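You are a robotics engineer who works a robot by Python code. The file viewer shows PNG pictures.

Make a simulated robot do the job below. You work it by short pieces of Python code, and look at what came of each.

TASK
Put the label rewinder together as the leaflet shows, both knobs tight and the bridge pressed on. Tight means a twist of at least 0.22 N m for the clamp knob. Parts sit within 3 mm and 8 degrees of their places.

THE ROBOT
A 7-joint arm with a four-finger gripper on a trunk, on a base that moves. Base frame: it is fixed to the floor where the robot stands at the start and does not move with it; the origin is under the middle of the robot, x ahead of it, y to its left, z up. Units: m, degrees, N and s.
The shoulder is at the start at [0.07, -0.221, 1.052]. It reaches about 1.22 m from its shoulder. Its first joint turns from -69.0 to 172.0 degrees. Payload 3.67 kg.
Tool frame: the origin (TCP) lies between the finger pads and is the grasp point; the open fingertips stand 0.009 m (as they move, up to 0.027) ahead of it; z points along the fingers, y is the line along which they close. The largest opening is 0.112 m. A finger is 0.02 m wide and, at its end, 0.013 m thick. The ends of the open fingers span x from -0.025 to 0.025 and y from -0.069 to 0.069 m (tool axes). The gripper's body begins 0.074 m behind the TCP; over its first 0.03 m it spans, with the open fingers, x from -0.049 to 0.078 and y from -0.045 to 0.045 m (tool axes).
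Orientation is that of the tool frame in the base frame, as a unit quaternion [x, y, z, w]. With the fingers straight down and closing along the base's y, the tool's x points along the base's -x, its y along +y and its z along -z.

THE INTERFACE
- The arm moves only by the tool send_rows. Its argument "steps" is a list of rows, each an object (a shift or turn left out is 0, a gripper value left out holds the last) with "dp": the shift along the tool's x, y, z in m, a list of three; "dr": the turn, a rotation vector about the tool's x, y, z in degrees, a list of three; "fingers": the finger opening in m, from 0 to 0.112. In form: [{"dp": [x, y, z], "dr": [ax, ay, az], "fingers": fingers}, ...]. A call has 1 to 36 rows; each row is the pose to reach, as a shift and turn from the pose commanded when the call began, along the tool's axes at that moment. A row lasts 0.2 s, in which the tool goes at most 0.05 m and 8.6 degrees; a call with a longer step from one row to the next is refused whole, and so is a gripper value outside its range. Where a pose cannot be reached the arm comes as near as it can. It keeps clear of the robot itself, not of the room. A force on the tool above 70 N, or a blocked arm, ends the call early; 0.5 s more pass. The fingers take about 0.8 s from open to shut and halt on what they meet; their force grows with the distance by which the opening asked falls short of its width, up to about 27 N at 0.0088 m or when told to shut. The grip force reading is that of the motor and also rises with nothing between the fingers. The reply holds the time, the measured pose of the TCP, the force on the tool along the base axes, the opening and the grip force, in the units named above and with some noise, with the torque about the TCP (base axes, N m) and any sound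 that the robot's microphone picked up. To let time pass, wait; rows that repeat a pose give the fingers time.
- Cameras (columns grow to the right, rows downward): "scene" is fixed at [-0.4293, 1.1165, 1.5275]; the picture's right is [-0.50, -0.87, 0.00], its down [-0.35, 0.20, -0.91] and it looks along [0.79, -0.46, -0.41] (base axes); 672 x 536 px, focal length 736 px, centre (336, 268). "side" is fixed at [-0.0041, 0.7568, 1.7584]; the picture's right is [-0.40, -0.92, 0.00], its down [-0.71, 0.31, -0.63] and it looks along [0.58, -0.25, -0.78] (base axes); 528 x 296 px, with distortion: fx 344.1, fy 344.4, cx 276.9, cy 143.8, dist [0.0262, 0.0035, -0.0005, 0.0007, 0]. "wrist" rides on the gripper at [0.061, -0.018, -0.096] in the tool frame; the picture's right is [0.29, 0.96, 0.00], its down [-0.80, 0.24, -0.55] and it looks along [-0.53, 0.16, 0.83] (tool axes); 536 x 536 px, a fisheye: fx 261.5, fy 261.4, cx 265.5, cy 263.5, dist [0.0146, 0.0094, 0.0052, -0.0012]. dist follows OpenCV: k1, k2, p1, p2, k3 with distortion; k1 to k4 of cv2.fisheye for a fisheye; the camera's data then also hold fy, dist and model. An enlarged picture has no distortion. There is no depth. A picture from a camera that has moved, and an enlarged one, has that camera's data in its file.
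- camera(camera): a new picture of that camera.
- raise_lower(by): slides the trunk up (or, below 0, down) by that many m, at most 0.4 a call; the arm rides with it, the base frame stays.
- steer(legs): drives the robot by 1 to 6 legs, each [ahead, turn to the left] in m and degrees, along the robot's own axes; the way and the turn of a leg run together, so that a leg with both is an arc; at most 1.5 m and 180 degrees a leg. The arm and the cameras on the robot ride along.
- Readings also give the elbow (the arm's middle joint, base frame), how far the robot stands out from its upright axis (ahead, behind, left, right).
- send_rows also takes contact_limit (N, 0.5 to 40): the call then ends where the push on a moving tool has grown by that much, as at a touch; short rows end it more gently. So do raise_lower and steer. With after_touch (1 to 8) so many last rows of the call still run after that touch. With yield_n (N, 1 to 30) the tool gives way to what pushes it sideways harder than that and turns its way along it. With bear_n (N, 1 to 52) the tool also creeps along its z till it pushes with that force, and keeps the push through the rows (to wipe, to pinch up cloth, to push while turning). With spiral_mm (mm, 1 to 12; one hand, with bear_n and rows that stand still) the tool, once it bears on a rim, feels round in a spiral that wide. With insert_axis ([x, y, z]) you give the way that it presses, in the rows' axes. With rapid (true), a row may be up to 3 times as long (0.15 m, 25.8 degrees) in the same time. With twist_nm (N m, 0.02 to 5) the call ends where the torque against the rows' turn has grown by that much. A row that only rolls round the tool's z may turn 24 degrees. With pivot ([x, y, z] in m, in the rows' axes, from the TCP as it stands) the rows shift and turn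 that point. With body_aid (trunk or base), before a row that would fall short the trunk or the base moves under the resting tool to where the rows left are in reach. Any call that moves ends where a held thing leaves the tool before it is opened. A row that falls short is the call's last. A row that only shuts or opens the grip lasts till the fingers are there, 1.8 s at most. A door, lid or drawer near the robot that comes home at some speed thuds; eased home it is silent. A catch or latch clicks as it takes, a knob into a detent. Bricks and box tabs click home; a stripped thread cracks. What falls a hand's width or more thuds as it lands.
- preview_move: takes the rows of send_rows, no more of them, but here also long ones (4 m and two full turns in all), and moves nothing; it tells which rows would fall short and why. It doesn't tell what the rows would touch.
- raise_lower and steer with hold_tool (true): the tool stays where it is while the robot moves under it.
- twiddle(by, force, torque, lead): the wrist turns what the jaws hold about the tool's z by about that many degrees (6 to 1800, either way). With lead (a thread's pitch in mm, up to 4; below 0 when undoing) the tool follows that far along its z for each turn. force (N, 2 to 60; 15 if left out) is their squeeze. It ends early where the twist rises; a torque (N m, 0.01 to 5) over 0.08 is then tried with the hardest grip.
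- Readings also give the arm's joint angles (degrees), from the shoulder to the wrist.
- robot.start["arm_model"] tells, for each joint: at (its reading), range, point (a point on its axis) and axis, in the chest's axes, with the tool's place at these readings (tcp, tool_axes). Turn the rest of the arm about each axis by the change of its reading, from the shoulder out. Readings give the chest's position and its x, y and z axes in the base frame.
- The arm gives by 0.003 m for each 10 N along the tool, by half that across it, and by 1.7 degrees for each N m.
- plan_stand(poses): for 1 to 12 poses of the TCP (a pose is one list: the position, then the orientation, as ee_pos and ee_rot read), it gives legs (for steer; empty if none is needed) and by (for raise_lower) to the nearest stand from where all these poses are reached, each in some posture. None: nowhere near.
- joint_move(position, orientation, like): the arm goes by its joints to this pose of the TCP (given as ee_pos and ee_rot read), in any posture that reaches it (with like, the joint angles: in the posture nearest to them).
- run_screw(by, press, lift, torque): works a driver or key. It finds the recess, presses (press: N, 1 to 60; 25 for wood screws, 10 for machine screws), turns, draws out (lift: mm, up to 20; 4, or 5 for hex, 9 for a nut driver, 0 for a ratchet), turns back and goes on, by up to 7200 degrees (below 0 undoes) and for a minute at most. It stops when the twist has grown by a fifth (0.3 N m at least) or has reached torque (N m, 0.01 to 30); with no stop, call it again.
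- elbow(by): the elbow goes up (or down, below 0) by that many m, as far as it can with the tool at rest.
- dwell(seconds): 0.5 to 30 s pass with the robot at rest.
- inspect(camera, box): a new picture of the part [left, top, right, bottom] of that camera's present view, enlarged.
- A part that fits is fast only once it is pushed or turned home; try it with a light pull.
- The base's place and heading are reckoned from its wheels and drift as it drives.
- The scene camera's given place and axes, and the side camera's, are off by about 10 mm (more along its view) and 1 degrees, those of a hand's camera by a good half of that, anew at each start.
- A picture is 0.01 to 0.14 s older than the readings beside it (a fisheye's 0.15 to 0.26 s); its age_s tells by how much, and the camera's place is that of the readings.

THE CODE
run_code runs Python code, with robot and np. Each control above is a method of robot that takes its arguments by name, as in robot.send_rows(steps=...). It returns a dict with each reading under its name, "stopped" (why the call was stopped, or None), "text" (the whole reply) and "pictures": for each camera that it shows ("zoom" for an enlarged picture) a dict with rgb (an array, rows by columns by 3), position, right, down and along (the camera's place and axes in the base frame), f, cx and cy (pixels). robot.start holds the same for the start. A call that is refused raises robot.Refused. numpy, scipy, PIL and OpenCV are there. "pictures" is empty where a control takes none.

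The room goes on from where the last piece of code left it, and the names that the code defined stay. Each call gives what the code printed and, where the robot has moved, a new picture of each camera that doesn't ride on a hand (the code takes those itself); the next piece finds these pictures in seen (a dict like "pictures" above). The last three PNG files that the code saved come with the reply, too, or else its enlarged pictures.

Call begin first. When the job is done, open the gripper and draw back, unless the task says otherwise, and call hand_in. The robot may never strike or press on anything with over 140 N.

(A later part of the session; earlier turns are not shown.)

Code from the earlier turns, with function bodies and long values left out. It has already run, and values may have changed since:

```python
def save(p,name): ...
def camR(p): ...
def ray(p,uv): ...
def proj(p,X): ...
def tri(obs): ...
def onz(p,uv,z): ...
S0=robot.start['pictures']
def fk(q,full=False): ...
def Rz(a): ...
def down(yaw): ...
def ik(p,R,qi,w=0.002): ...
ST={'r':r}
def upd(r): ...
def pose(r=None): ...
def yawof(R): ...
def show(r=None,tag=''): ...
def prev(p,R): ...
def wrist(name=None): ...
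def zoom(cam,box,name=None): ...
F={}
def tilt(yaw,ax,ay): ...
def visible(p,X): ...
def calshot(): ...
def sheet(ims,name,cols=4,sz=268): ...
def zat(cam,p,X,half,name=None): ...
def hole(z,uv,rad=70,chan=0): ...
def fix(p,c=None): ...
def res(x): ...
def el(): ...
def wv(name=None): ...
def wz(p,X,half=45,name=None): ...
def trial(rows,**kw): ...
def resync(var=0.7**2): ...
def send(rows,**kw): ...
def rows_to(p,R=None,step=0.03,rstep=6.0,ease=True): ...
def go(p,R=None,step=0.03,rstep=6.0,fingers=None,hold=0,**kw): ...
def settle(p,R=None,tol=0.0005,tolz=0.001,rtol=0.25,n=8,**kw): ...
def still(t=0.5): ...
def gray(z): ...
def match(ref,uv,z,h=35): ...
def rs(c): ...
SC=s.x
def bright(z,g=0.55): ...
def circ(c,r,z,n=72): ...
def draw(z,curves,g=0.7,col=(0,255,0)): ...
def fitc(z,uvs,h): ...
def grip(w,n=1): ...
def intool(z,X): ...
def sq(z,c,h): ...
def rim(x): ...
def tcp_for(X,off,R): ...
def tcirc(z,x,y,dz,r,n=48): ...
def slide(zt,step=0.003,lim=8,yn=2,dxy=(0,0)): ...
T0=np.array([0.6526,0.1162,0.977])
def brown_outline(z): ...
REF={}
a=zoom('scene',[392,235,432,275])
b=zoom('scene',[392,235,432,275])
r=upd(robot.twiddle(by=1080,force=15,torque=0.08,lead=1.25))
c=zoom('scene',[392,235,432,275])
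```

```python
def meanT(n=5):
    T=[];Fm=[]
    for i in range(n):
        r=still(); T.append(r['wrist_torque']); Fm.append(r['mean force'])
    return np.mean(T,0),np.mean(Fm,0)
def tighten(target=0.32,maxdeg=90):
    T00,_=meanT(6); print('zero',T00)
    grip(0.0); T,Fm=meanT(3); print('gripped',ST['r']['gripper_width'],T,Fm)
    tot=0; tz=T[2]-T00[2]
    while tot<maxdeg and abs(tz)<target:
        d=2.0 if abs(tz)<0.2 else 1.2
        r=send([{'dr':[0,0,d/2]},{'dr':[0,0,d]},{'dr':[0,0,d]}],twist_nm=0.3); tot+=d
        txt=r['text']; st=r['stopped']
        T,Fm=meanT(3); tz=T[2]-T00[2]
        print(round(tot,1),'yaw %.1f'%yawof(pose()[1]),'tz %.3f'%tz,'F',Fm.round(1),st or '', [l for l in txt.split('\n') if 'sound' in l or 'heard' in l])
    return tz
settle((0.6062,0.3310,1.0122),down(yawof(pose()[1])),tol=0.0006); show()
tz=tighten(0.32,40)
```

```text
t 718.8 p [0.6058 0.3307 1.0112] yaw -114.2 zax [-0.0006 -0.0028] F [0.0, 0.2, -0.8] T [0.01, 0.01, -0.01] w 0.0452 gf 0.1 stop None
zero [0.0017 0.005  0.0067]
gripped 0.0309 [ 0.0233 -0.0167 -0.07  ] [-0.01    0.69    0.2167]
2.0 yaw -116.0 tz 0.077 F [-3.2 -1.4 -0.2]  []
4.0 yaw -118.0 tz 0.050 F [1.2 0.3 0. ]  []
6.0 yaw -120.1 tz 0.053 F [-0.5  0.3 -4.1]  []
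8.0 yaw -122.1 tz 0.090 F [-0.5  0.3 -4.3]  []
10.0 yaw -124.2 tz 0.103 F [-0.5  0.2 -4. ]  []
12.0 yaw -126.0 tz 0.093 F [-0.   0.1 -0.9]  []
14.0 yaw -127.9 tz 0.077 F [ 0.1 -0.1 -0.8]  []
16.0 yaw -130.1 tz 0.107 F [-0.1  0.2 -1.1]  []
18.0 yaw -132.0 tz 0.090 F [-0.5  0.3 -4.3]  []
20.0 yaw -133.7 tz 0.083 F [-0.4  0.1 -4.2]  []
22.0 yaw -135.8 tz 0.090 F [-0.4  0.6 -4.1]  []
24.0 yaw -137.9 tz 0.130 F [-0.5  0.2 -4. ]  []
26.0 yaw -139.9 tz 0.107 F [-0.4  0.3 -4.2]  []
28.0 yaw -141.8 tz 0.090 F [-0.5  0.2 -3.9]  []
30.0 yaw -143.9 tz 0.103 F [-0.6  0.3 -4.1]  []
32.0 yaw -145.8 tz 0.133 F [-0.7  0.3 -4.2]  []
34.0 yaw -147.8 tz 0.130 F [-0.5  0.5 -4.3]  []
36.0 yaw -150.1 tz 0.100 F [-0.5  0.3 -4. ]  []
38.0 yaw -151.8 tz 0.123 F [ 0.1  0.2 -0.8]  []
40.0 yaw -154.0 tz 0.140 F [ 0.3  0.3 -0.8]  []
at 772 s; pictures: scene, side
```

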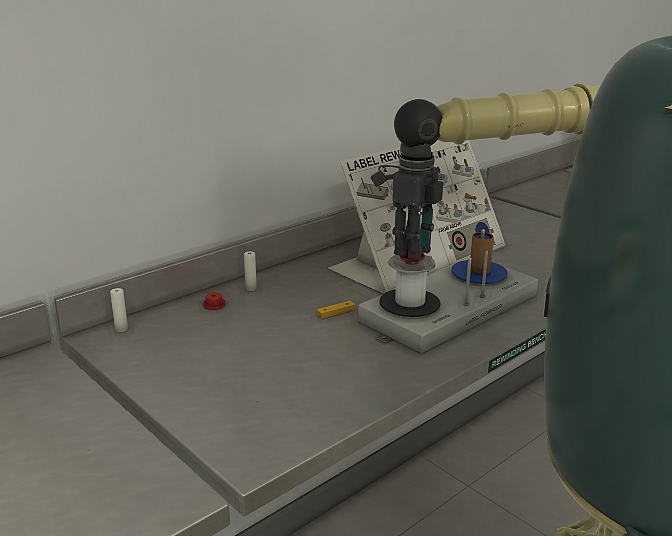

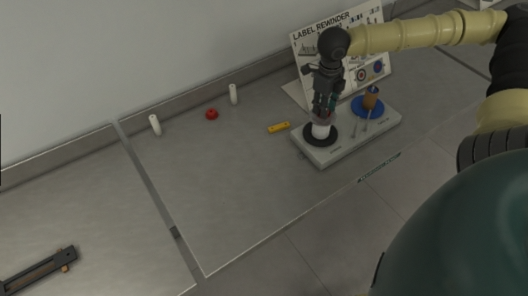

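```python
def turn_on(target,maxdeg,step=6,zero=0.005):
    tot=0; tz=0; log=[]
    while tot<maxdeg and tz<target:
        d=step if tz<target-0.06 else step/2
        r=send([{'dr':[0,0,d/3]},{'dr':[0,0,2*d/3]},{'dr':[0,0,d]},{'dr':[0,0,d]}],twist_nm=0.3); tot+=d
        txt=r['text']; st=r['stopped']
        T,Fm=meanT(4); tz=T[2]-zero
        print(round(tot,1),'yaw %.1f'%yawof(pose()[1]),'tz %.3f'%tz,'F',Fm.round(1),'J7',ST['r']['joint angles'][6],st or '', [l for l in txt.split('\n') if 'sound' in l or 'heard' in l])
    return tz
box=[205,180,325,300]
a=zoom('wrist',box)
tz=turn_on(0.31,96)
b=zoom('wrist',box)
sheet([bright(a,0.7),bright(b,0.7)],'a.png',2,536)
```

```text
6 yaw -160.3 tz 0.107 F [ 0.1  0.1 -1. ] J7 58.0  []
12 yaw -166.0 tz 0.138 F [-0.4  0.2 -4. ] J7 63.8  []
18 yaw -171.9 tz 0.145 F [-0.2  0.4 -4.1] J7 69.6  []
24 yaw -177.9 tz 0.160 F [ 0.1 -0.  -1. ] J7 75.8  []
30 yaw 179.9 tz -0.073 F [0.7 0.1 0. ] J7 77.8 stopped in row 3: the torque grew by the amount asked; the commanded pose is now the measured one []
36 yaw 179.5 tz -0.023 F [ 0.9  0.1 -0.1] J7 78.1 stopped in row 2: the torque grew by the amount asked; the commanded pose is now the measured one []
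42 yaw 178.9 tz -0.093 F [ 0.9  0.1 -0.1] J7 78.7 stopped in row 2: the torque grew by the amount asked; the commanded pose is now the measured one []
48 yaw 178.4 tz -0.150 F [ 0.8  0.1 -0.2] J7 79.1 stopped in row 3: the torque grew by the amount asked; the commanded pose is now the measured one []
54 yaw 177.9 tz -0.138 F [1.1 0.2 0.1] J7 79.6 stopped in row 2: the torque grew by the amount asked; the commanded pose is now the measured one []
60 yaw 177.6 tz -0.115 F [ 0.7 -0.1 -0. ] J7 80.1 stopped in row 2: the torque grew by the amount asked; the commanded pose is now the measured one []
66 yaw 177.0 tz -0.140 F [0.8 0.3 0.1] J7 80.7 stopped in row 2: the torque grew by the amount asked; the commanded pose is now the measured one []
72 yaw 176.4 tz -0.105 F [ 1.5 -0.1  1.9] J7 81.2 stopped in row 3: the torque grew by the amount asked; the commanded pose is now the measured one []
78 yaw 176.3 tz -0.042 F [ 0.9  0.1 -0. ] J7 81.5 stopped in row 2: the torque grew by the amount asked; the commanded pose is now the measured one []
84 yaw 175.8 tz -0.133 F [ 0.9  0.3 -0.1] J7 82.0 stopped in row 2: the torque grew by the amount asked; the commanded pose is now the measured one []
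90 yaw 175.2 tz -0.170 F [1.1 0.3 0.2] J7 82.5 stopped in row 3: the torque grew by the amount asked; the commanded pose is now the measured one []
96 yaw 174.7 tz -0.158 F [ 0.9  0.1 -0.1] J7 83.0 stopped in row 3: the torque grew by the amount asked; the commanded pose is now the measured one []
at 821 s; pictures: scene, side, a.png
```

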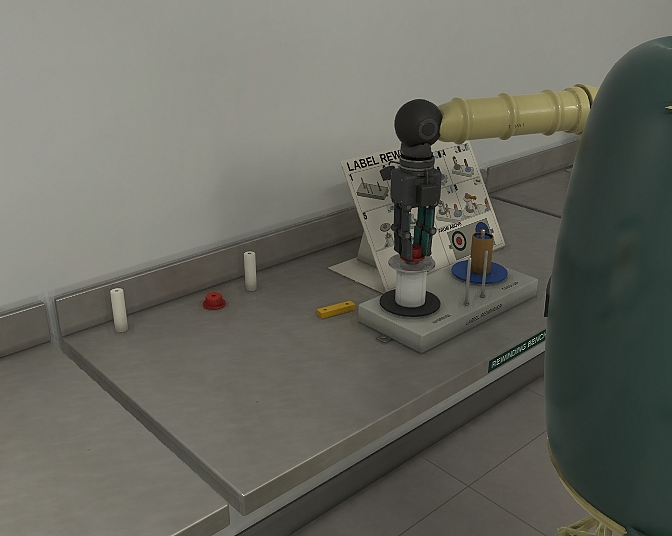

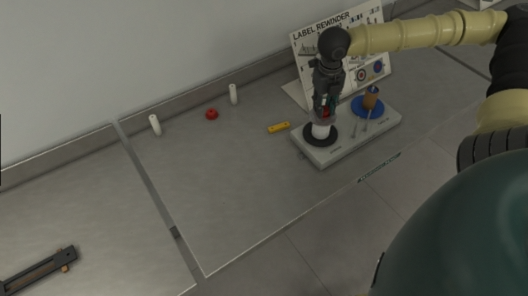

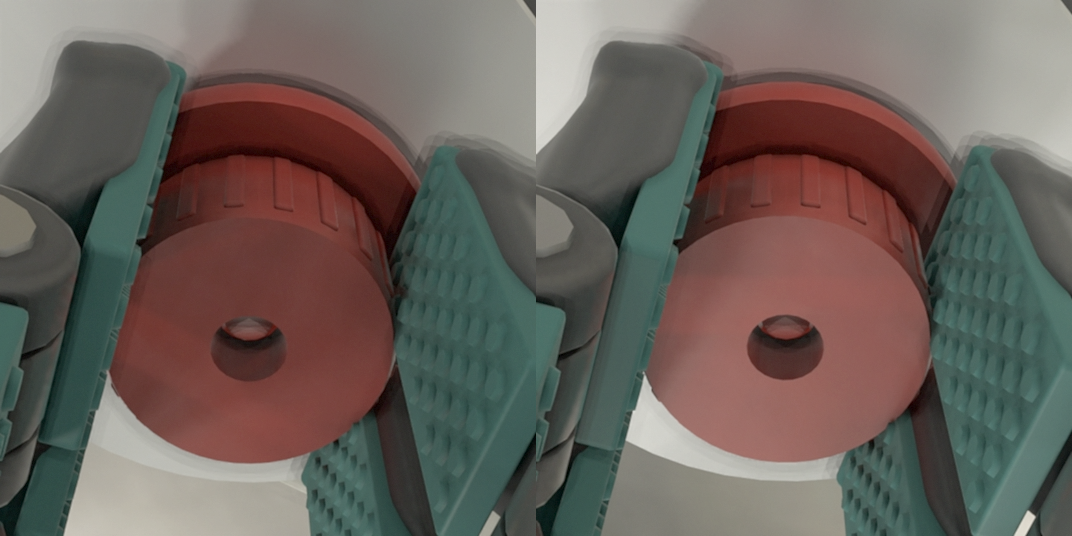

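```python
KNOWN=('time','ee_pos','ee_rot','ft_force','mean force','wrist_torque','gripper_width','finger_force','joint','elbow','trunk','robot x','stands','chest','at ')
def extra(r): return [l for l in r['text'].split('\n') if not l.startswith(KNOWN)]
def proof(target=0.27,n=8,d=0.35):
    for i in range(n):
        r=send([{'dr':[0,0,d]}]*3,twist_nm=0.45); ex=extra(r); st=r['stopped']
        T,Fm=meanT(4); print('yaw %.2f'%yawof(pose()[1]),'tz %.3f'%T[2],'F',Fm.round(1),ex)
        if T[2]>target or st: break
    return T[2]
proof()
```

```text
yaw 174.73 tz 0.012 F [1.7 0.1 1.5] []
yaw 174.38 tz 0.110 F [ 1.7 -0.3  1.7] []
yaw 174.16 tz 0.145 F [ 1.8 -0.1  1.7] []
yaw 173.81 tz 0.115 F [-2.   2.   0.9] []
yaw 173.58 tz 0.152 F [-1.9  2.   1. ] []
yaw 173.12 tz 0.128 F [-1.7  2.3  1. ] []
yaw 172.78 tz 0.118 F [1.4 0.2 1.7] []
yaw 172.43 tz 0.145 F [1.9 0.  1.8] []
at 844 s; pictures: scene, side
```

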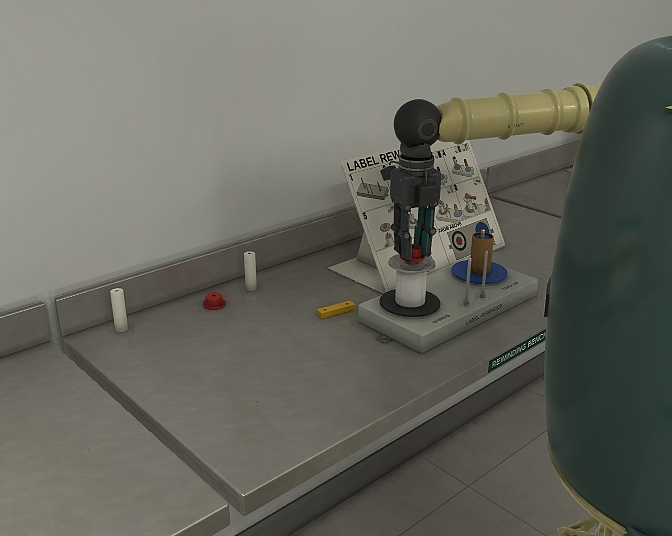

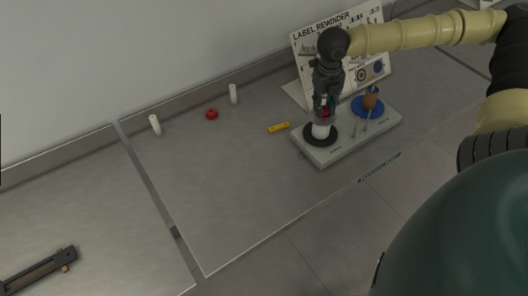

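```python
def turn_on(target,maxdeg,step=6,zero=0.005):
    tot=0; tz=0
    while tot<maxdeg and tz<target and ST['r']['joint angles'][6]<160:
        d=step if tz<target-0.05 else step*0.66
        r=send([{'dr':[0,0,d/3]},{'dr':[0,0,2*d/3]},{'dr':[0,0,d]},{'dr':[0,0,d]}],twist_nm=0.55); tot+=d
        ex=extra(r); st=r['stopped']
        T,Fm=meanT(4); tz=T[2]-zero
        print(round(tot,1),'yaw %.1f'%yawof(pose()[1]),'tz %.3f'%tz,'F',Fm.round(1),'J7',ST['r']['joint angles'][6],ex)
        if st or ex: break
    return tz
a=zoom('wrist',box)
tz=turn_on(0.30,80)
b=zoom('wrist',box)
sheet([bright(a,0.7),bright(b,0.7)],'a.png',2,536)
```

```text
6 yaw 166.3 tz 0.198 F [ 1.7 -0.1  1.5] J7 91.4 []
12 yaw 160.5 tz 0.135 F [ 1.8 -0.1  1.7] J7 97.2 []
18 yaw 154.6 tz 0.195 F [ 2.  -0.4  4.1] J7 103.2 []
24 yaw 148.4 tz 0.237 F [ 1.8 -0.3  1.4] J7 109.2 []
30 yaw 142.3 tz 0.213 F [ 1.6 -0.2  1.6] J7 115.5 []
36 yaw 136.3 tz 0.200 F [ 1.9 -0.1  1.5] J7 121.5 []
42 yaw 130.5 tz 0.237 F [ 1.9 -0.1  1.8] J7 127.3 []
48 yaw 124.6 tz 0.233 F [ 1.9 -0.1  1.8] J7 133.2 []
54 yaw 121.1 tz -0.103 F [1.1 0.3 0. ] J7 136.6 ['stopped in row 3: the torque grew by the amount asked; the commanded pose is now the measured one']
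at 876 s; pictures: scene, side, a.png
```

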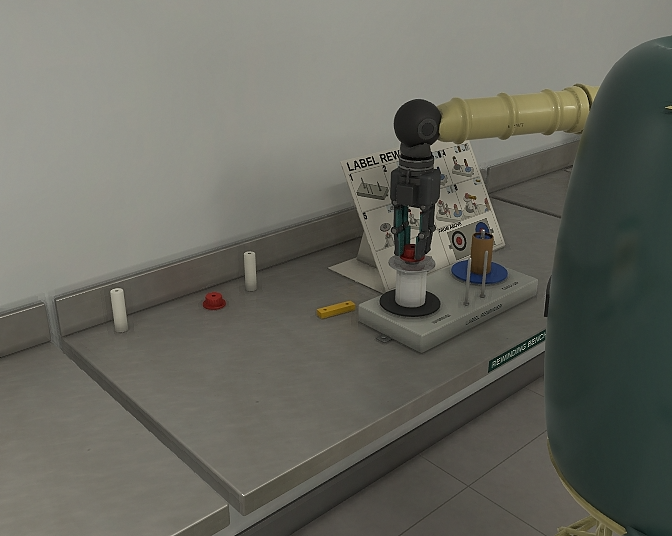

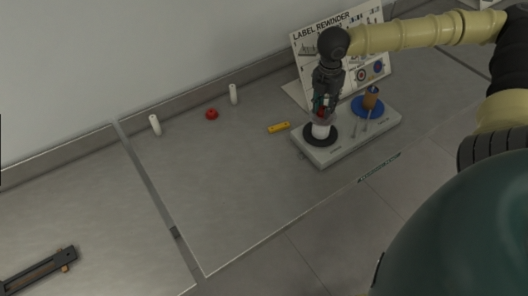

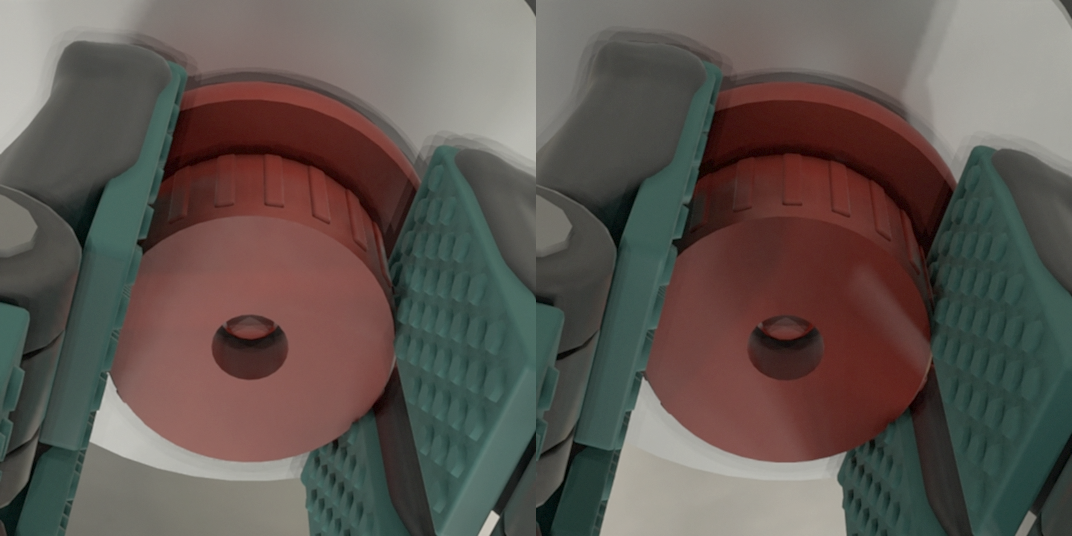

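```python
def turn_on(target,maxdeg,step=6,zero=0.005,guard=0.8):
    tot=0; tz=0
    while tot<maxdeg and tz<target and ST['r']['joint angles'][6]<160:
        d=step if tz<target-0.05 else step*0.66
        r=send([{'dr':[0,0,d/3]},{'dr':[0,0,2*d/3]},{'dr':[0,0,d]},{'dr':[0,0,d]}],twist_nm=guard); tot+=d
        ex=extra(r); st=r['stopped']
        T,Fm=meanT(4); tz=T[2]-zero
        print(round(tot,1),'yaw %.1f'%yawof(pose()[1]),'tz %.3f'%tz,'F',Fm.round(1),'J7',ST['r']['joint angles'][6],ex)
        if st or ex: break
    return tz
grip(0.046)
go((0.6064,0.3311,1.0118),-150,rstep=8); settle((0.6064,0.3311,1.0118),-60,rstep=8,tol=0.0006); show()
grip(0.0); show()
a=zoom('wrist',box)
tz=turn_on(0.305,90)
b=zoom('wrist',box)
sheet([bright(a,0.7),bright(b,0.7)],'a.png',2,536)
```

```text
t 884.7 p [0.6069 0.331  1.0125] yaw -59.9 zax [ 0.0017 -0.001 ] F [1.2, 0.5, 0.5] T [-0.01, 0.0, 0.02] w 0.046 gf 0.2 stop None
 t 885.5 p [0.6067 0.331  1.0122] yaw -60.0 zax [ 0.0017 -0.001 ] F [0.5, -0.2, -0.7] T [-0.04, -0.04, -0.02] w 0.0296 gf 26.3 stop None
6 yaw -65.5 tz 0.263 F [-0.7 -3.1  0. ] J7 -36.7 []
10.0 yaw -69.4 tz 0.268 F [-1.9  2.4 -0. ] J7 -33.0 []
13.9 yaw -73.5 tz 0.237 F [-1.9  1.7  0.9] J7 -28.9 []
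19.9 yaw -79.4 tz 0.302 F [-1.9  2.4  0. ] J7 -23.1 []
23.9 yaw -83.4 tz 0.278 F [ 1.2 -0.4 -0.1] J7 -19.1 []
27.8 yaw -87.4 tz 0.307 F [ 1.1 -0.8 -0. ] J7 -14.9 []
at 908 s; pictures: scene, side, a.png
```

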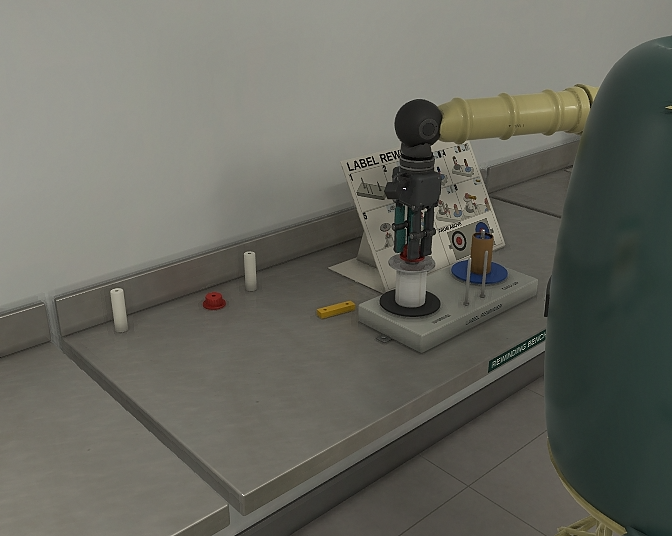

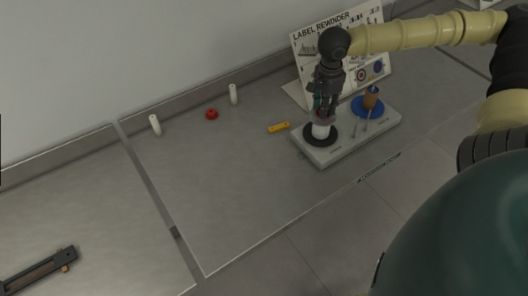

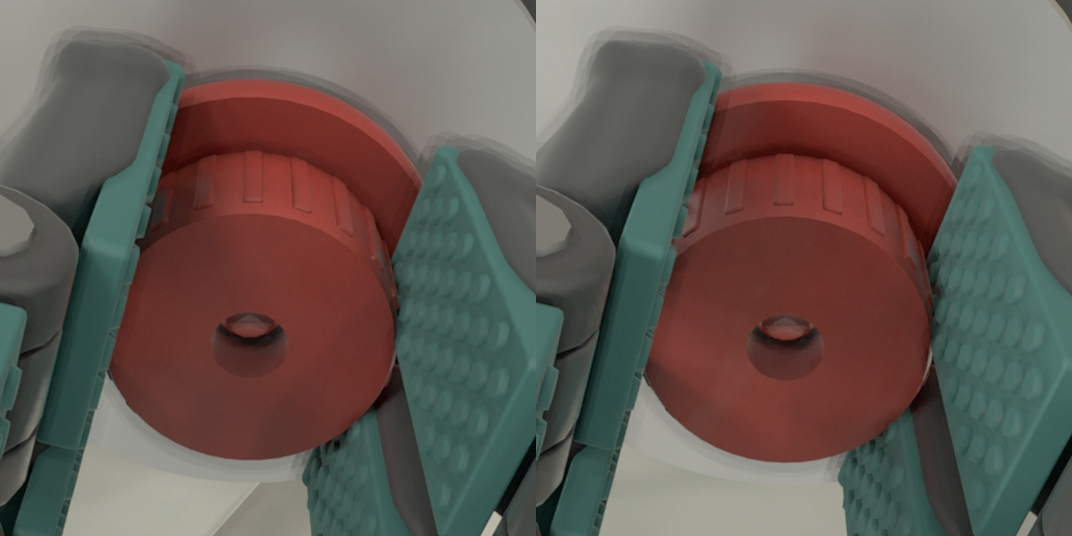

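```python
r=grip(0.048); print(extra(r))
go((0.6064,0.3311,1.09),None,step=0.015); still()
REF['u1']=zoom('scene',[392,235,432,275],'a.png')
K2=F['knob2'][:2]
go((0.70,0.55,1.08),10); go((0.82,0.63,1.03),10,fingers=0.044); el()
go((0.83,0.632,0.96),10,hold=1); still(); w=wv('b.png'); WW=[w]; A=[wz(w,F['knob2'],50)]; el()
print('backsplash foot (scene)',onz(fix(S0['scene'],SC),[(62,336),(200,291),(330,248)],0.834))
```

```text
[]
   elbow [0.6337, 0.2109, 1.3974] [112.3, 47.4, 52.1, 85.6, 107.5, 71.2, -119.2]
   elbow [0.6393, 0.2292, 1.3677] [107.1, 46.2, 51.3, 83.1, 106.1, 66.3, -120.0]
backsplash foot (scene) [[0.8916 0.9385 0.834 ]
 [0.9479 0.6393 0.834 ]
 [1.0195 0.2745 0.834 ]]
at 920 s; pictures: scene, side, a.png, b.png
```

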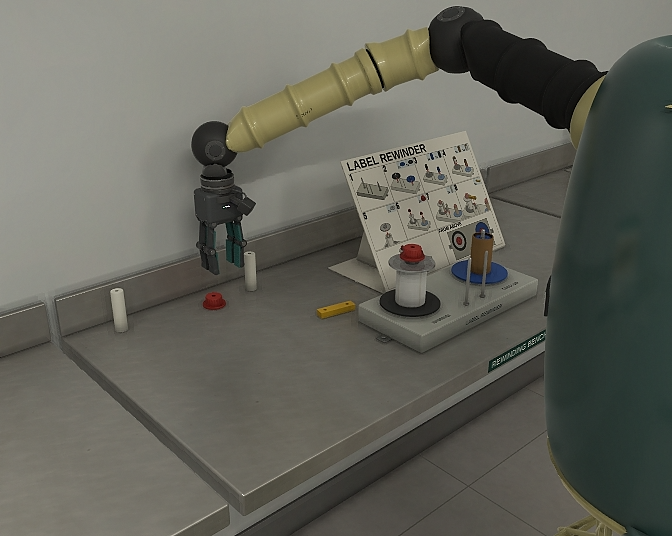

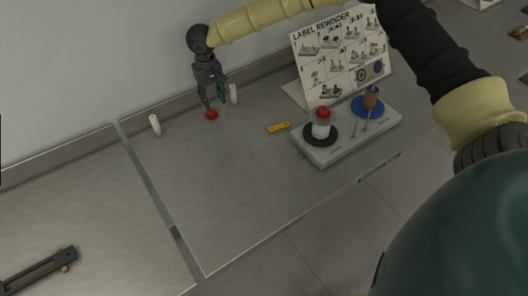

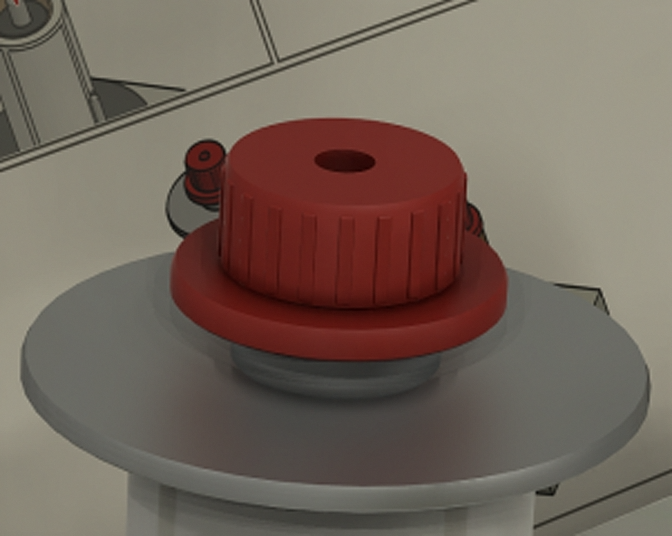

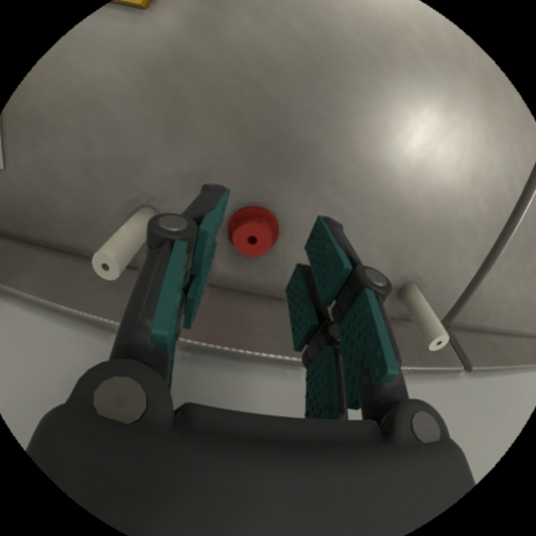

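```python
print('foot',onz(w,[(20,243),(240,294),(400,320),(480,333)],0.834))
b=hole(A[0],proj(A[0],F['knob2']),90); c=onz(A[0],b[1][0],0.856); print(c); K2=c[:2]
go((*K2,0.94),10,contact_limit=6,step=0.005)
settle((*K2,0.896),10,tol=0.001,step=0.01); still(); w=wv('a.png'); WW.append(w); z=wz(w,(*K2,0.855),50)
b=hole(z,proj(z,(*K2,0.855)),60); c=onz(z,b[1][0],0.856); print(c,K2)
assert np.linalg.norm(c[:2]-K2)<0.004
K2=(K2+2*c[:2])/3
r=go((*K2,0.8695),None,step=0.004,contact_limit=5); show()
r=grip(0.0); show()
r=still(); print(r.get('mean force'))
G0=pose()
r=go((*K2,0.94),None,step=0.012); go((0.80,0.62,1.07),None); show()
still(); w=wv(); z=wz(w,pose()[0]-[0,0,0.02],65)
dzt=G0[0][2]-0.856
save(draw(z,[tcirc(z,0,0,dzt,0.0042),tcirc(z,0,0,dzt,0.0165),tcirc(z,0,0,dzt+0.018,0.024)],0.7),'b.png')
b=hole(z,proj(z,z['pose'][0]-[0,0,dzt]),60); print(b,intool(z,onz(z,b[1][0],z['pose'][0][2]-dzt)))
```

```text
foot [[1.0091 0.3657 0.834 ]
 [0.9469 0.6577 0.834 ]
 [0.902  0.8639 0.834 ]
 [0.867  1.058  0.834 ]]
[0.8703 0.6386 0.856 ]
[0.8715 0.64   0.856 ] [0.8703 0.6386]
 t 937.0 p [0.8716 0.6394 0.8691] yaw 9.8 zax [0. 0.] F [0.4, -0.2, -0.5] T [0.02, 0.04, -0.03] w 0.0439 gf 0.0 stop None
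 t 938.1 p [0.8715 0.6395 0.8696] yaw 9.8 zax [0. 0.] F [0.5, -0.9, 1.1] T [-0.01, 0.02, 0.01] w 0.0298 gf 27.1 stop None
[0.51, -0.86, 1.56]
 t 942.9 p [0.7997 0.6199 1.0674] yaw 9.8 zax [-0.0022  0.0018] F [-0.9, 0.1, -0.2] T [-0.01, -0.01, 0.02] w 0.0298 gf 26.9 stop None
(np.float32(37.617306), ((267.26123046875, 302.2380065917969), (60.354312896728516, 71.68399047851562), 95.71027374267578)) [-0.0006  0.0001  0.0136]
at 943 s; pictures: scene, side, a.png, b.png
```

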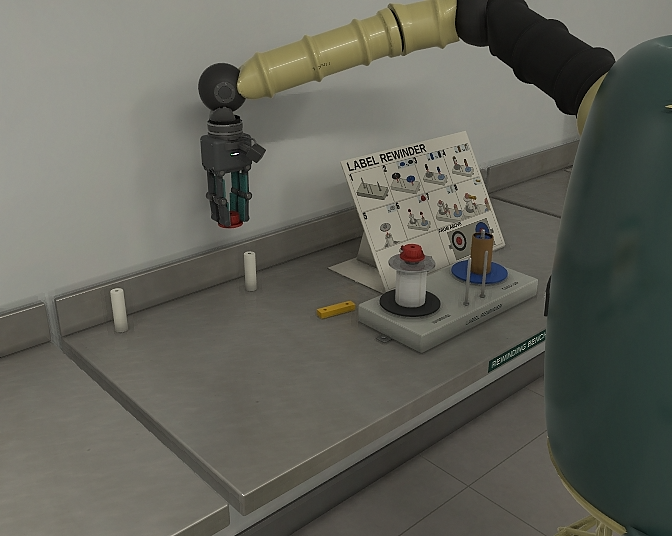

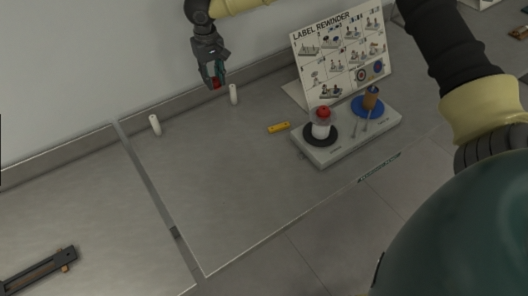

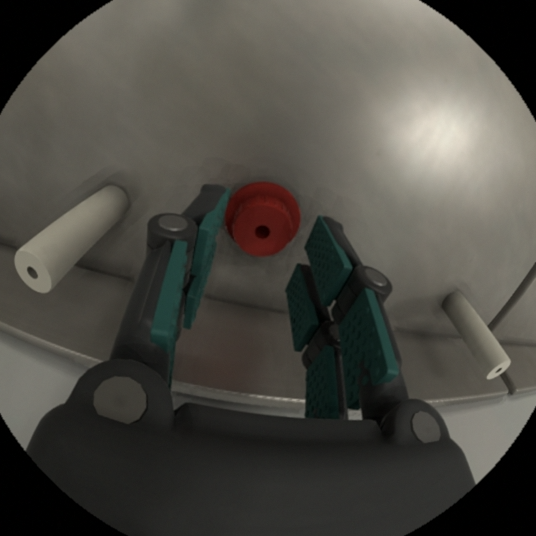

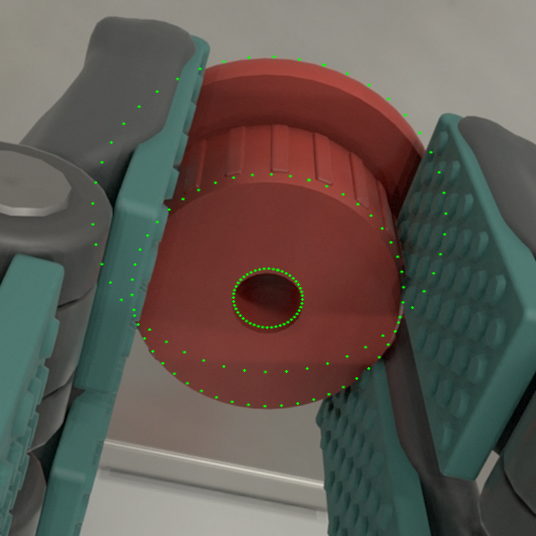

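```python
ya=10; q=tcp_for(T0,(-0.0004,0.0001),ya)
go((0.66,0.40,1.10),ya); go((*q,1.08),ya); el()
settle((*q,1.019),ya,tol=0.0005,rtol=0.2,step=0.01); still(); show()
a=zoom('scene',[445,195,520,270])
r=go((*q,0.998),None,step=0.001,contact_limit=3); show()
r=still(); print(r['mean force'])
r=send([{}]*4,bear_n=8,spiral_mm=3); show(); print(extra(r))
b=zoom('scene',[445,195,520,270]); save(np.hstack([a['rgb'],b['rgb']]),'a.png')
```

```text
elbow [0.3183, -0.2112, 1.1896] [115.3, 114.1, 76.8, 122.9, 86.9, 103.8, -140.5]
 t 958.5 p [0.652  0.1163 1.0191] yaw 9.8 zax [-0.0022  0.0018] F [-1.0, 0.8, 0.0] T [-0.04, 0.01, 0.01] w 0.0298 gf 26.7 stop None
STOP stopped in row 16: the force on the tool changed by as much as was asked; the commanded pose now lies on the row's line, as far along as the tool got
 t 962.3 p [0.6525 0.1155 1.0041] yaw 9.9 zax [-0.0022  0.0018] F [-2.1, -0.4, 0.5] T [-0.06, 0.06, 0.02] w 0.0298 gf 26.2 stop stopped in row 16: the force on the tool changed by as much as was asked; the commanded pose now lies on the row's line, as far along as the tool got
[-2.32, -1.55, -0.24]
 t 968.9 p [0.6526 0.1154 1.0028] yaw 9.5 zax [0.0078 0.0027] F [-1.4, 2.6, -2.0] T [0.04, 0.01, 0.03] w 0.0298 gf 26.4 stop stopped in row 4: it sank and bears again, or is held from two sides; the commanded pose is now the measured one
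['the tool went since the first touch: [-0.0002, -0.0001, -0.0001]', 'stopped in row 4: it sank and bears again, or is held from two sides; the commanded pose is now the measured one']
at 969 s; pictures: scene, side, a.png
```

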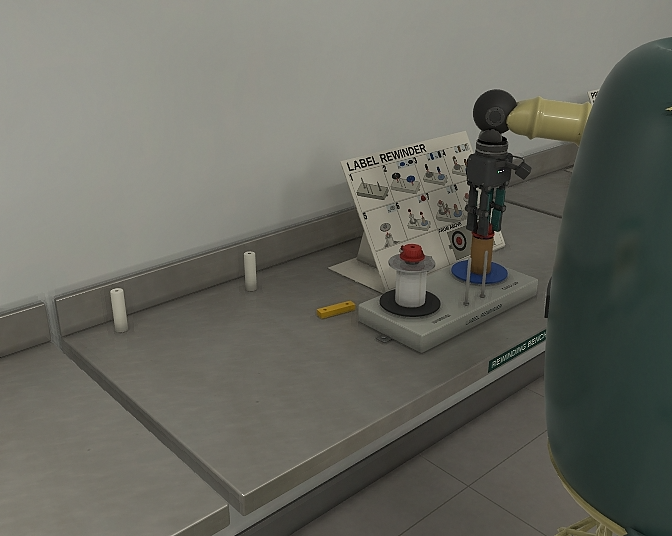

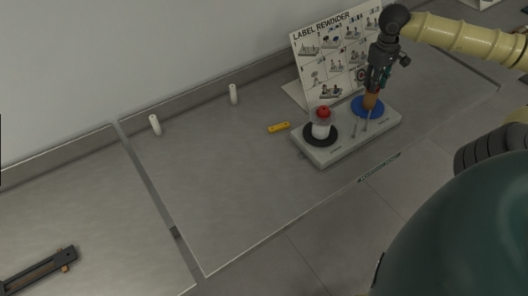

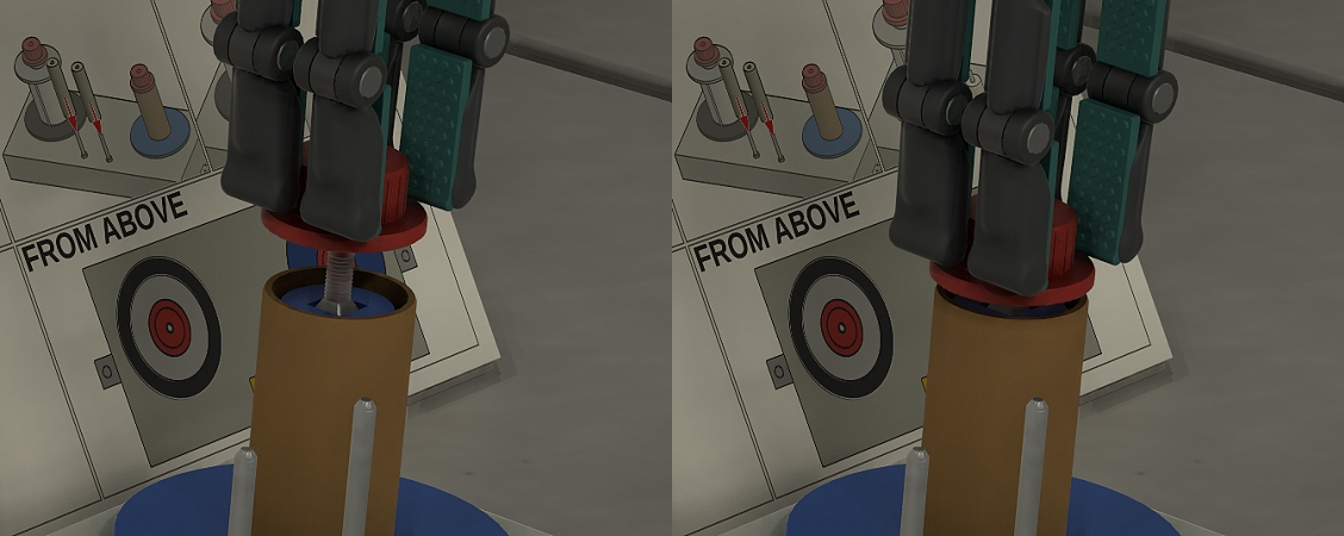

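```python
r=send([{'dr':[0,0,12.0*(i+1)]} for i in range(16)],bear_n=5,twist_nm=0.2); show(); print(extra(r))
grip(0.046); show()
go((0.6524,0.1160,1.003),-110,rstep=8)
settle((0.6524,0.1160,1.003),-60,rstep=8,tol=0.0006); show()
bx=[462,214,502,254]
a=zoom('scene',bx)
r=upd(robot.twiddle(by=720,force=15,torque=0.08,lead=1.25)); resync(); show(); print(extra(r))
b=zoom('scene',bx)
save(np.hstack([a['rgb'],b['rgb']]),'a.png')
```

```text
t 972.6 p [0.6506 0.1166 1.0026] yaw 177.7 zax [0.01   0.0018] F [2.5, 2.6, 5.5] T [-0.14, -0.23, 0.05] w 0.0298 gf 26.6 stop None
[]
 t 974.0 p [0.6517 0.1169 1.0011] yaw 177.7 zax [0.008  0.0018] F [0.1, -0.5, -0.1] T [0.02, 0.01, -0.01] w 0.0457 gf 0.1 stop None
 t 981.9 p [0.6524 0.1155 1.0024] yaw -60.3 zax [-0.0035  0.002 ] F [0.4, 0.4, 0.1] T [0.01, 0.0, 0.0] w 0.0459 gf 0.2 stop None
 t 1018.9 p [0.6517 0.1155 1.0019] yaw 119.7 zax [ 0.0035 -0.002 ] F [-0.7, -0.4, 0.2] T [-0.01, 0.0, -0.02] w 0.0471 gf 0.0 stop None
['fingers rolled: 720.0', 'strokes: 5']
at 1019 s; pictures: scene, side, a.png
```

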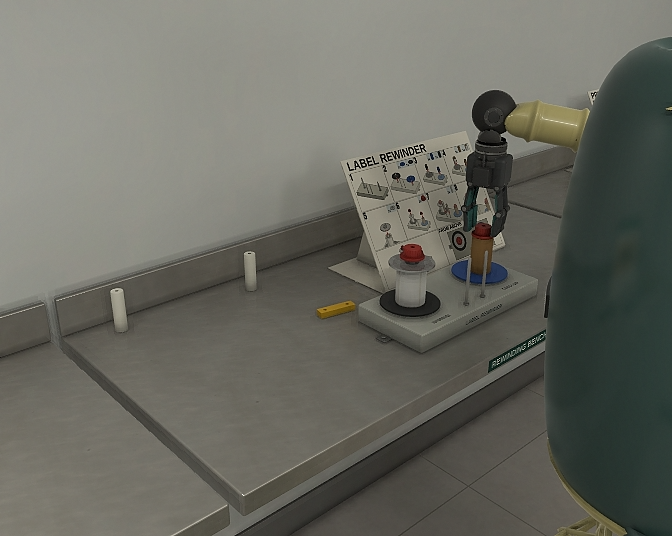

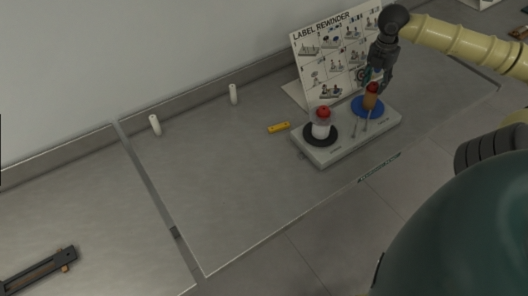

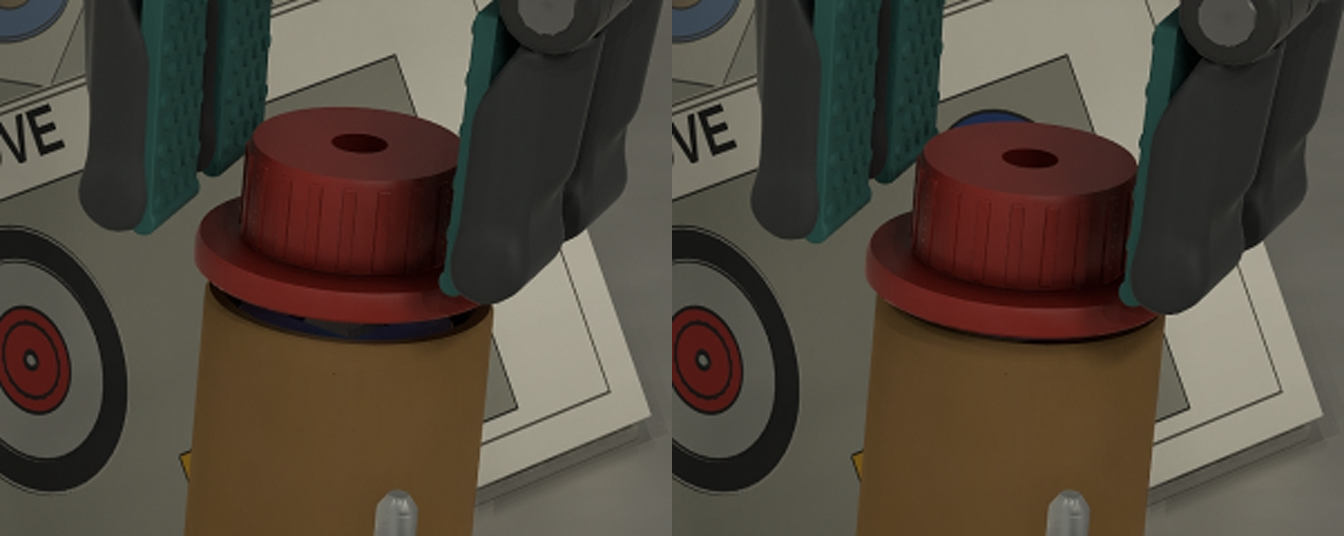

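```python
r=upd(robot.twiddle(by=1080,force=15,torque=0.08,lead=1.25)); resync(); show(); print(extra(r)); el()
c=zoom('scene',bx,'a.png')
```

```text
t 1061.0 p [0.6518 0.1156 1.0022] yaw -152.8 zax [ 0.0164 -0.0084] F [0.7, 0.1, 0.5] T [-0.01, 0.03, 0.02] w 0.0472 gf 0.0 stop the twist at the wrist rose to the torque asked for
['fingers rolled: 489.0', 'strokes: 5', 'stopped: the twist at the wrist rose to the torque asked for']
   elbow [0.3045, -0.2148, 1.1743] [115.3, 115.9, 67.3, 123.0, 80.1, 95.8, 21.2]
at 1061 s; pictures: scene, side, a.png
```

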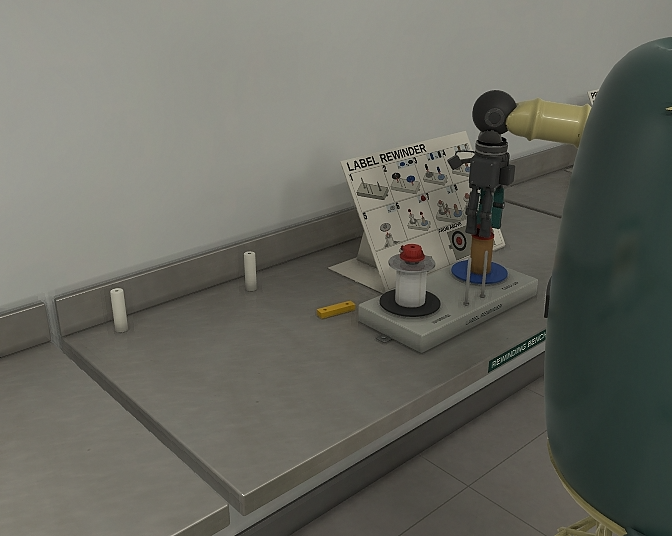

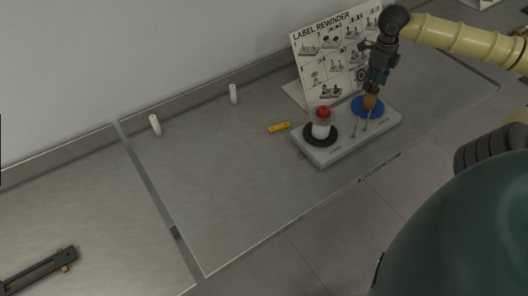

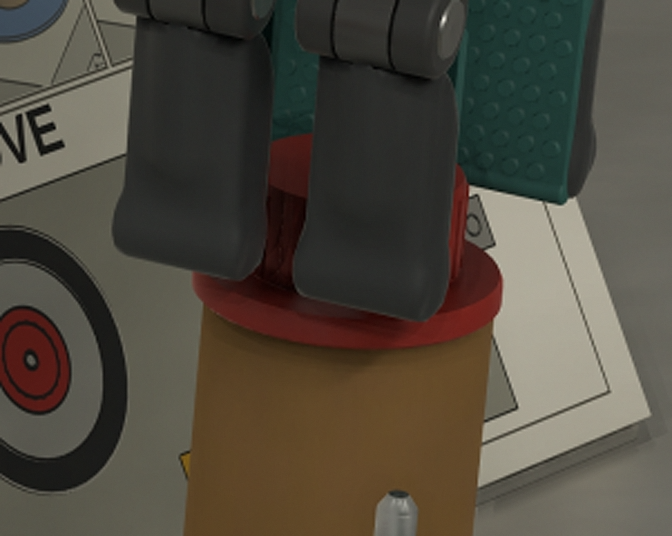

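```python
go((0.6522,0.1159,0.999),-70,rstep=8); settle((0.6522,0.1159,0.999),-10,rstep=8,tol=0.0006); show()
T00,_=meanT(6); print(T00)
grip(0.0); show()
a=zoom('wrist',box)
tz=turn_on(0.30,220,step=9,zero=T00[2])
b=zoom('wrist',box)
sheet([bright(a,0.7),bright(b,0.7)],'a.png',2,536)
```

```text
t 1070.5 p [0.6527 0.1159 0.9992] yaw -10.1 zax [ 0.0018 -0.0022] F [-0.7, -0.9, -0.1] T [0.0, 0.02, -0.02] w 0.0472 gf 0.0 stop None
[0.     0.0067 0.0017]
 t 1074.5 p [0.6521 0.1158 0.9991] yaw -10.3 zax [-0.0002 -0.002 ] F [-1.3, -2.2, 1.3] T [-0.05, -0.01, -0.04] w 0.031 gf 26.7 stop None
9 yaw -18.8 tz 0.056 F [-3.6 -2.1  1. ] J7 -112.7 []
18 yaw -27.9 tz 0.053 F [-3.9 -2.2  0.9] J7 -103.6 []
27 yaw -37.2 tz 0.063 F [1.7 0.4 1.7] J7 -94.4 []
36 yaw -46.3 tz 0.028 F [-3.1 -1.1  1.9] J7 -85.5 []
45 yaw -54.9 tz 0.136 F [-1.6 -2.   0.1] J7 -76.7 []
54 yaw -63.9 tz 0.181 F [-2.4  1.2 -0. ] J7 -67.9 []
63 yaw -72.7 tz 0.091 F [-1.9  2.   0.8] J7 -59.1 []
72 yaw -81.8 tz 0.066 F [-1.5  2.1  1.2] J7 -50.1 []
81 yaw -91.0 tz 0.058 F [1.8 0.2 1.7] J7 -40.8 []
90 yaw -100.0 tz 0.166 F [-1.8  1.8  1.1] J7 -31.9 []
99 yaw -108.8 tz 0.258 F [-2.5  1.3  0. ] J7 -23.3 []
104.9 yaw -114.9 tz 0.176 F [-1.9  1.8  1.1] J7 -17.1 []
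113.9 yaw -123.4 tz 0.348 F [-2.   2.2 -0.2] J7 -8.5 []
at 1114 s; pictures: scene, side, a.png
```

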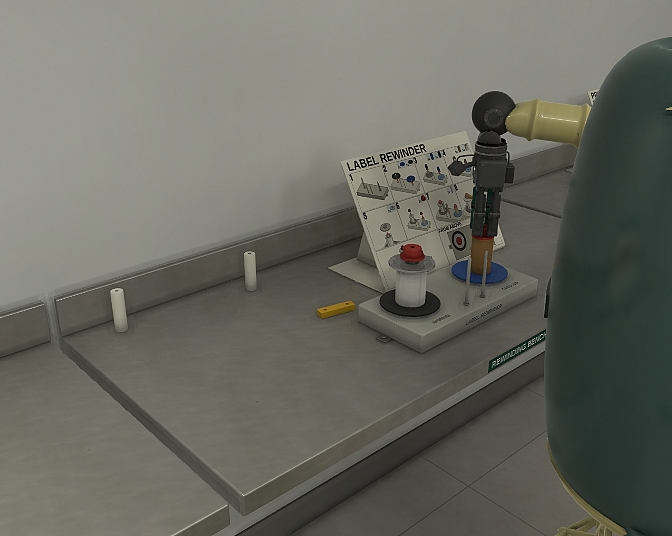

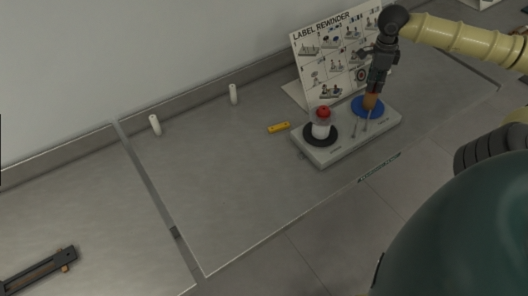

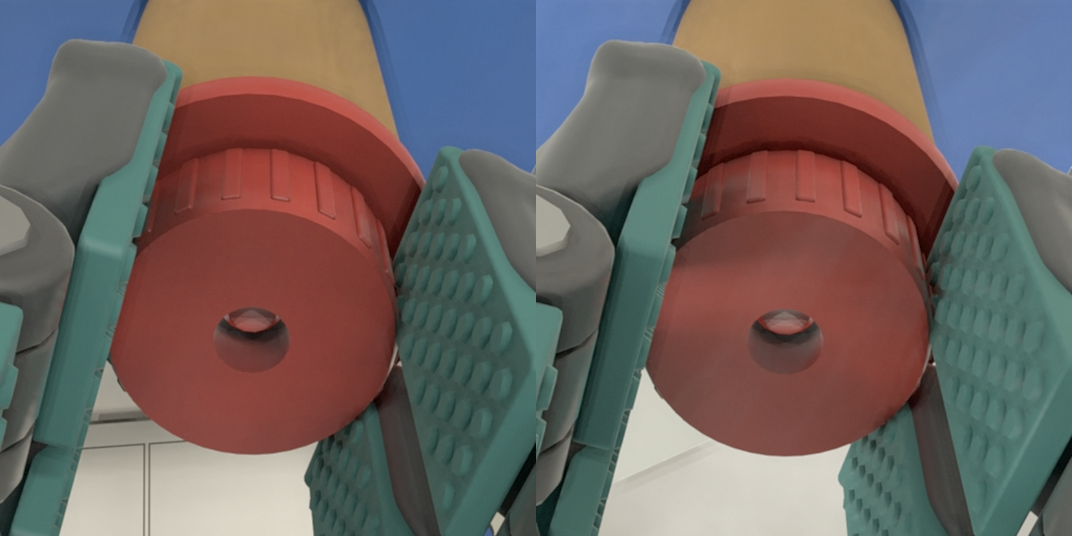

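```python
def proof(target=0.4,n=8,d=0.4):
    out=[]
    for i in range(n):
        r=send([{'dr':[0,0,d]}]*3,twist_nm=0.8); ex=extra(r); st=r['stopped']
        T,Fm=meanT(4); print('yaw %.2f'%yawof(pose()[1]),'T',T.round(3),'F',Fm.round(1),ex); out.append(T[2])
        if T[2]>target or st or ex: break
    return out
o=proof()
```

```text
yaw -124.21 T [ 0.01  -0.005  0.202] F [-2.1  2.2  1.2] []
yaw -124.56 T [-0.042 -0.05   0.148] F [-2.1  2.1  1.4] []
yaw -124.82 T [-0.04  -0.058  0.138] F [-3.3 -0.6  1.5] []
yaw -125.23 T [-0.022 -0.048  0.142] F [-3.1 -0.4  1.5] []
yaw -125.74 T [0.005 0.008 0.135] F [-1.8  1.9  1.3] []
yaw -126.15 T [-0.    -0.003  0.19 ] F [-1.7  2.   1.2] []
yaw -126.36 T [0.028 0.023 0.168] F [-1.7  2.1  1.2] []
yaw -126.77 T [-0.045 -0.028  0.202] F [-2.1  1.1  0.9] []
at 1136 s; pictures: scene, side
```

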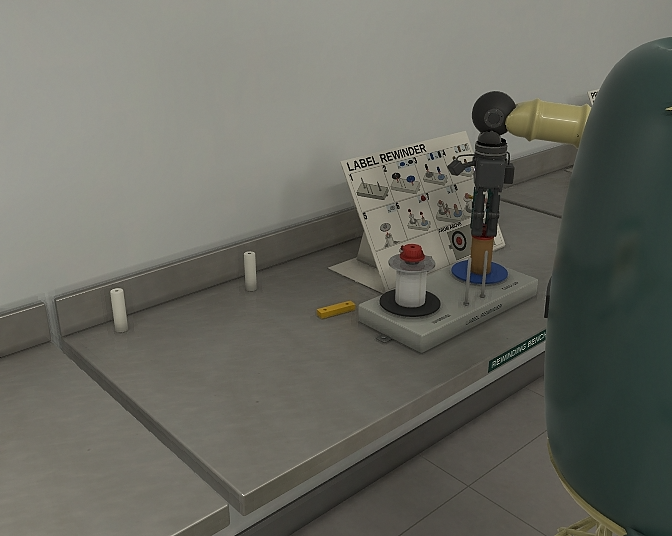

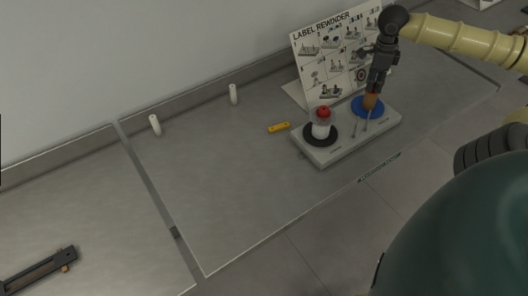

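```python
hist=[]; tot=0
a=zoom('wrist',box)
while tot<110 and ST['r']['joint angles'][6]<160:
    d=6
    r=send([{'dr':[0,0,d*k/6]} for k in range(1,7)]+[{'dr':[0,0,d]}],twist_nm=0.85); tot+=d
    ex=extra(r); st=r['stopped']
    T,Fm=meanT(4); hist.append(T[2])
    print(tot,'yaw %.1f'%yawof(pose()[1]),'tz %.3f'%T[2],'F',Fm.round(1),ex)
    if st or ex or T[2]>0.48 or (len(hist)>=3 and min(hist[-3:])>0.265): break
o=proof(0.48,6); print(np.median(o))
b=zoom('wrist',box)
sheet([bright(a,0.7),bright(b,0.7)],'a.png',2,536)
```

```text
6 yaw -132.9 tz 0.295 F [-3.3 -0.6  1.2] []
12 yaw -138.8 tz 0.340 F [-3.3 -0.6  1.2] []
18 yaw -144.7 tz 0.425 F [-3.8 -0.8  0.9] []
yaw -144.98 T [-0.058 -0.008  0.215] F [-3.6 -0.6  0.7] []
yaw -145.67 T [-0.012 -0.05   0.342] F [-3.8 -0.1  0. ] []
yaw -145.81 T [-0.015 -0.005  0.2  ] F [-2.1  1.8  0.7] []
yaw -146.28 T [-0.05  -0.068  0.298] F [-2.1  1.9 -0. ] []
yaw -147.01 T [-0.008 -0.048  0.338] F [-2.3  2.1  0.1] []
yaw -147.12 T [-0.03  -0.015  0.255] F [-3.8 -0.6  0.3] []
0.27625
at 1164 s; pictures: scene, side, a.png
```

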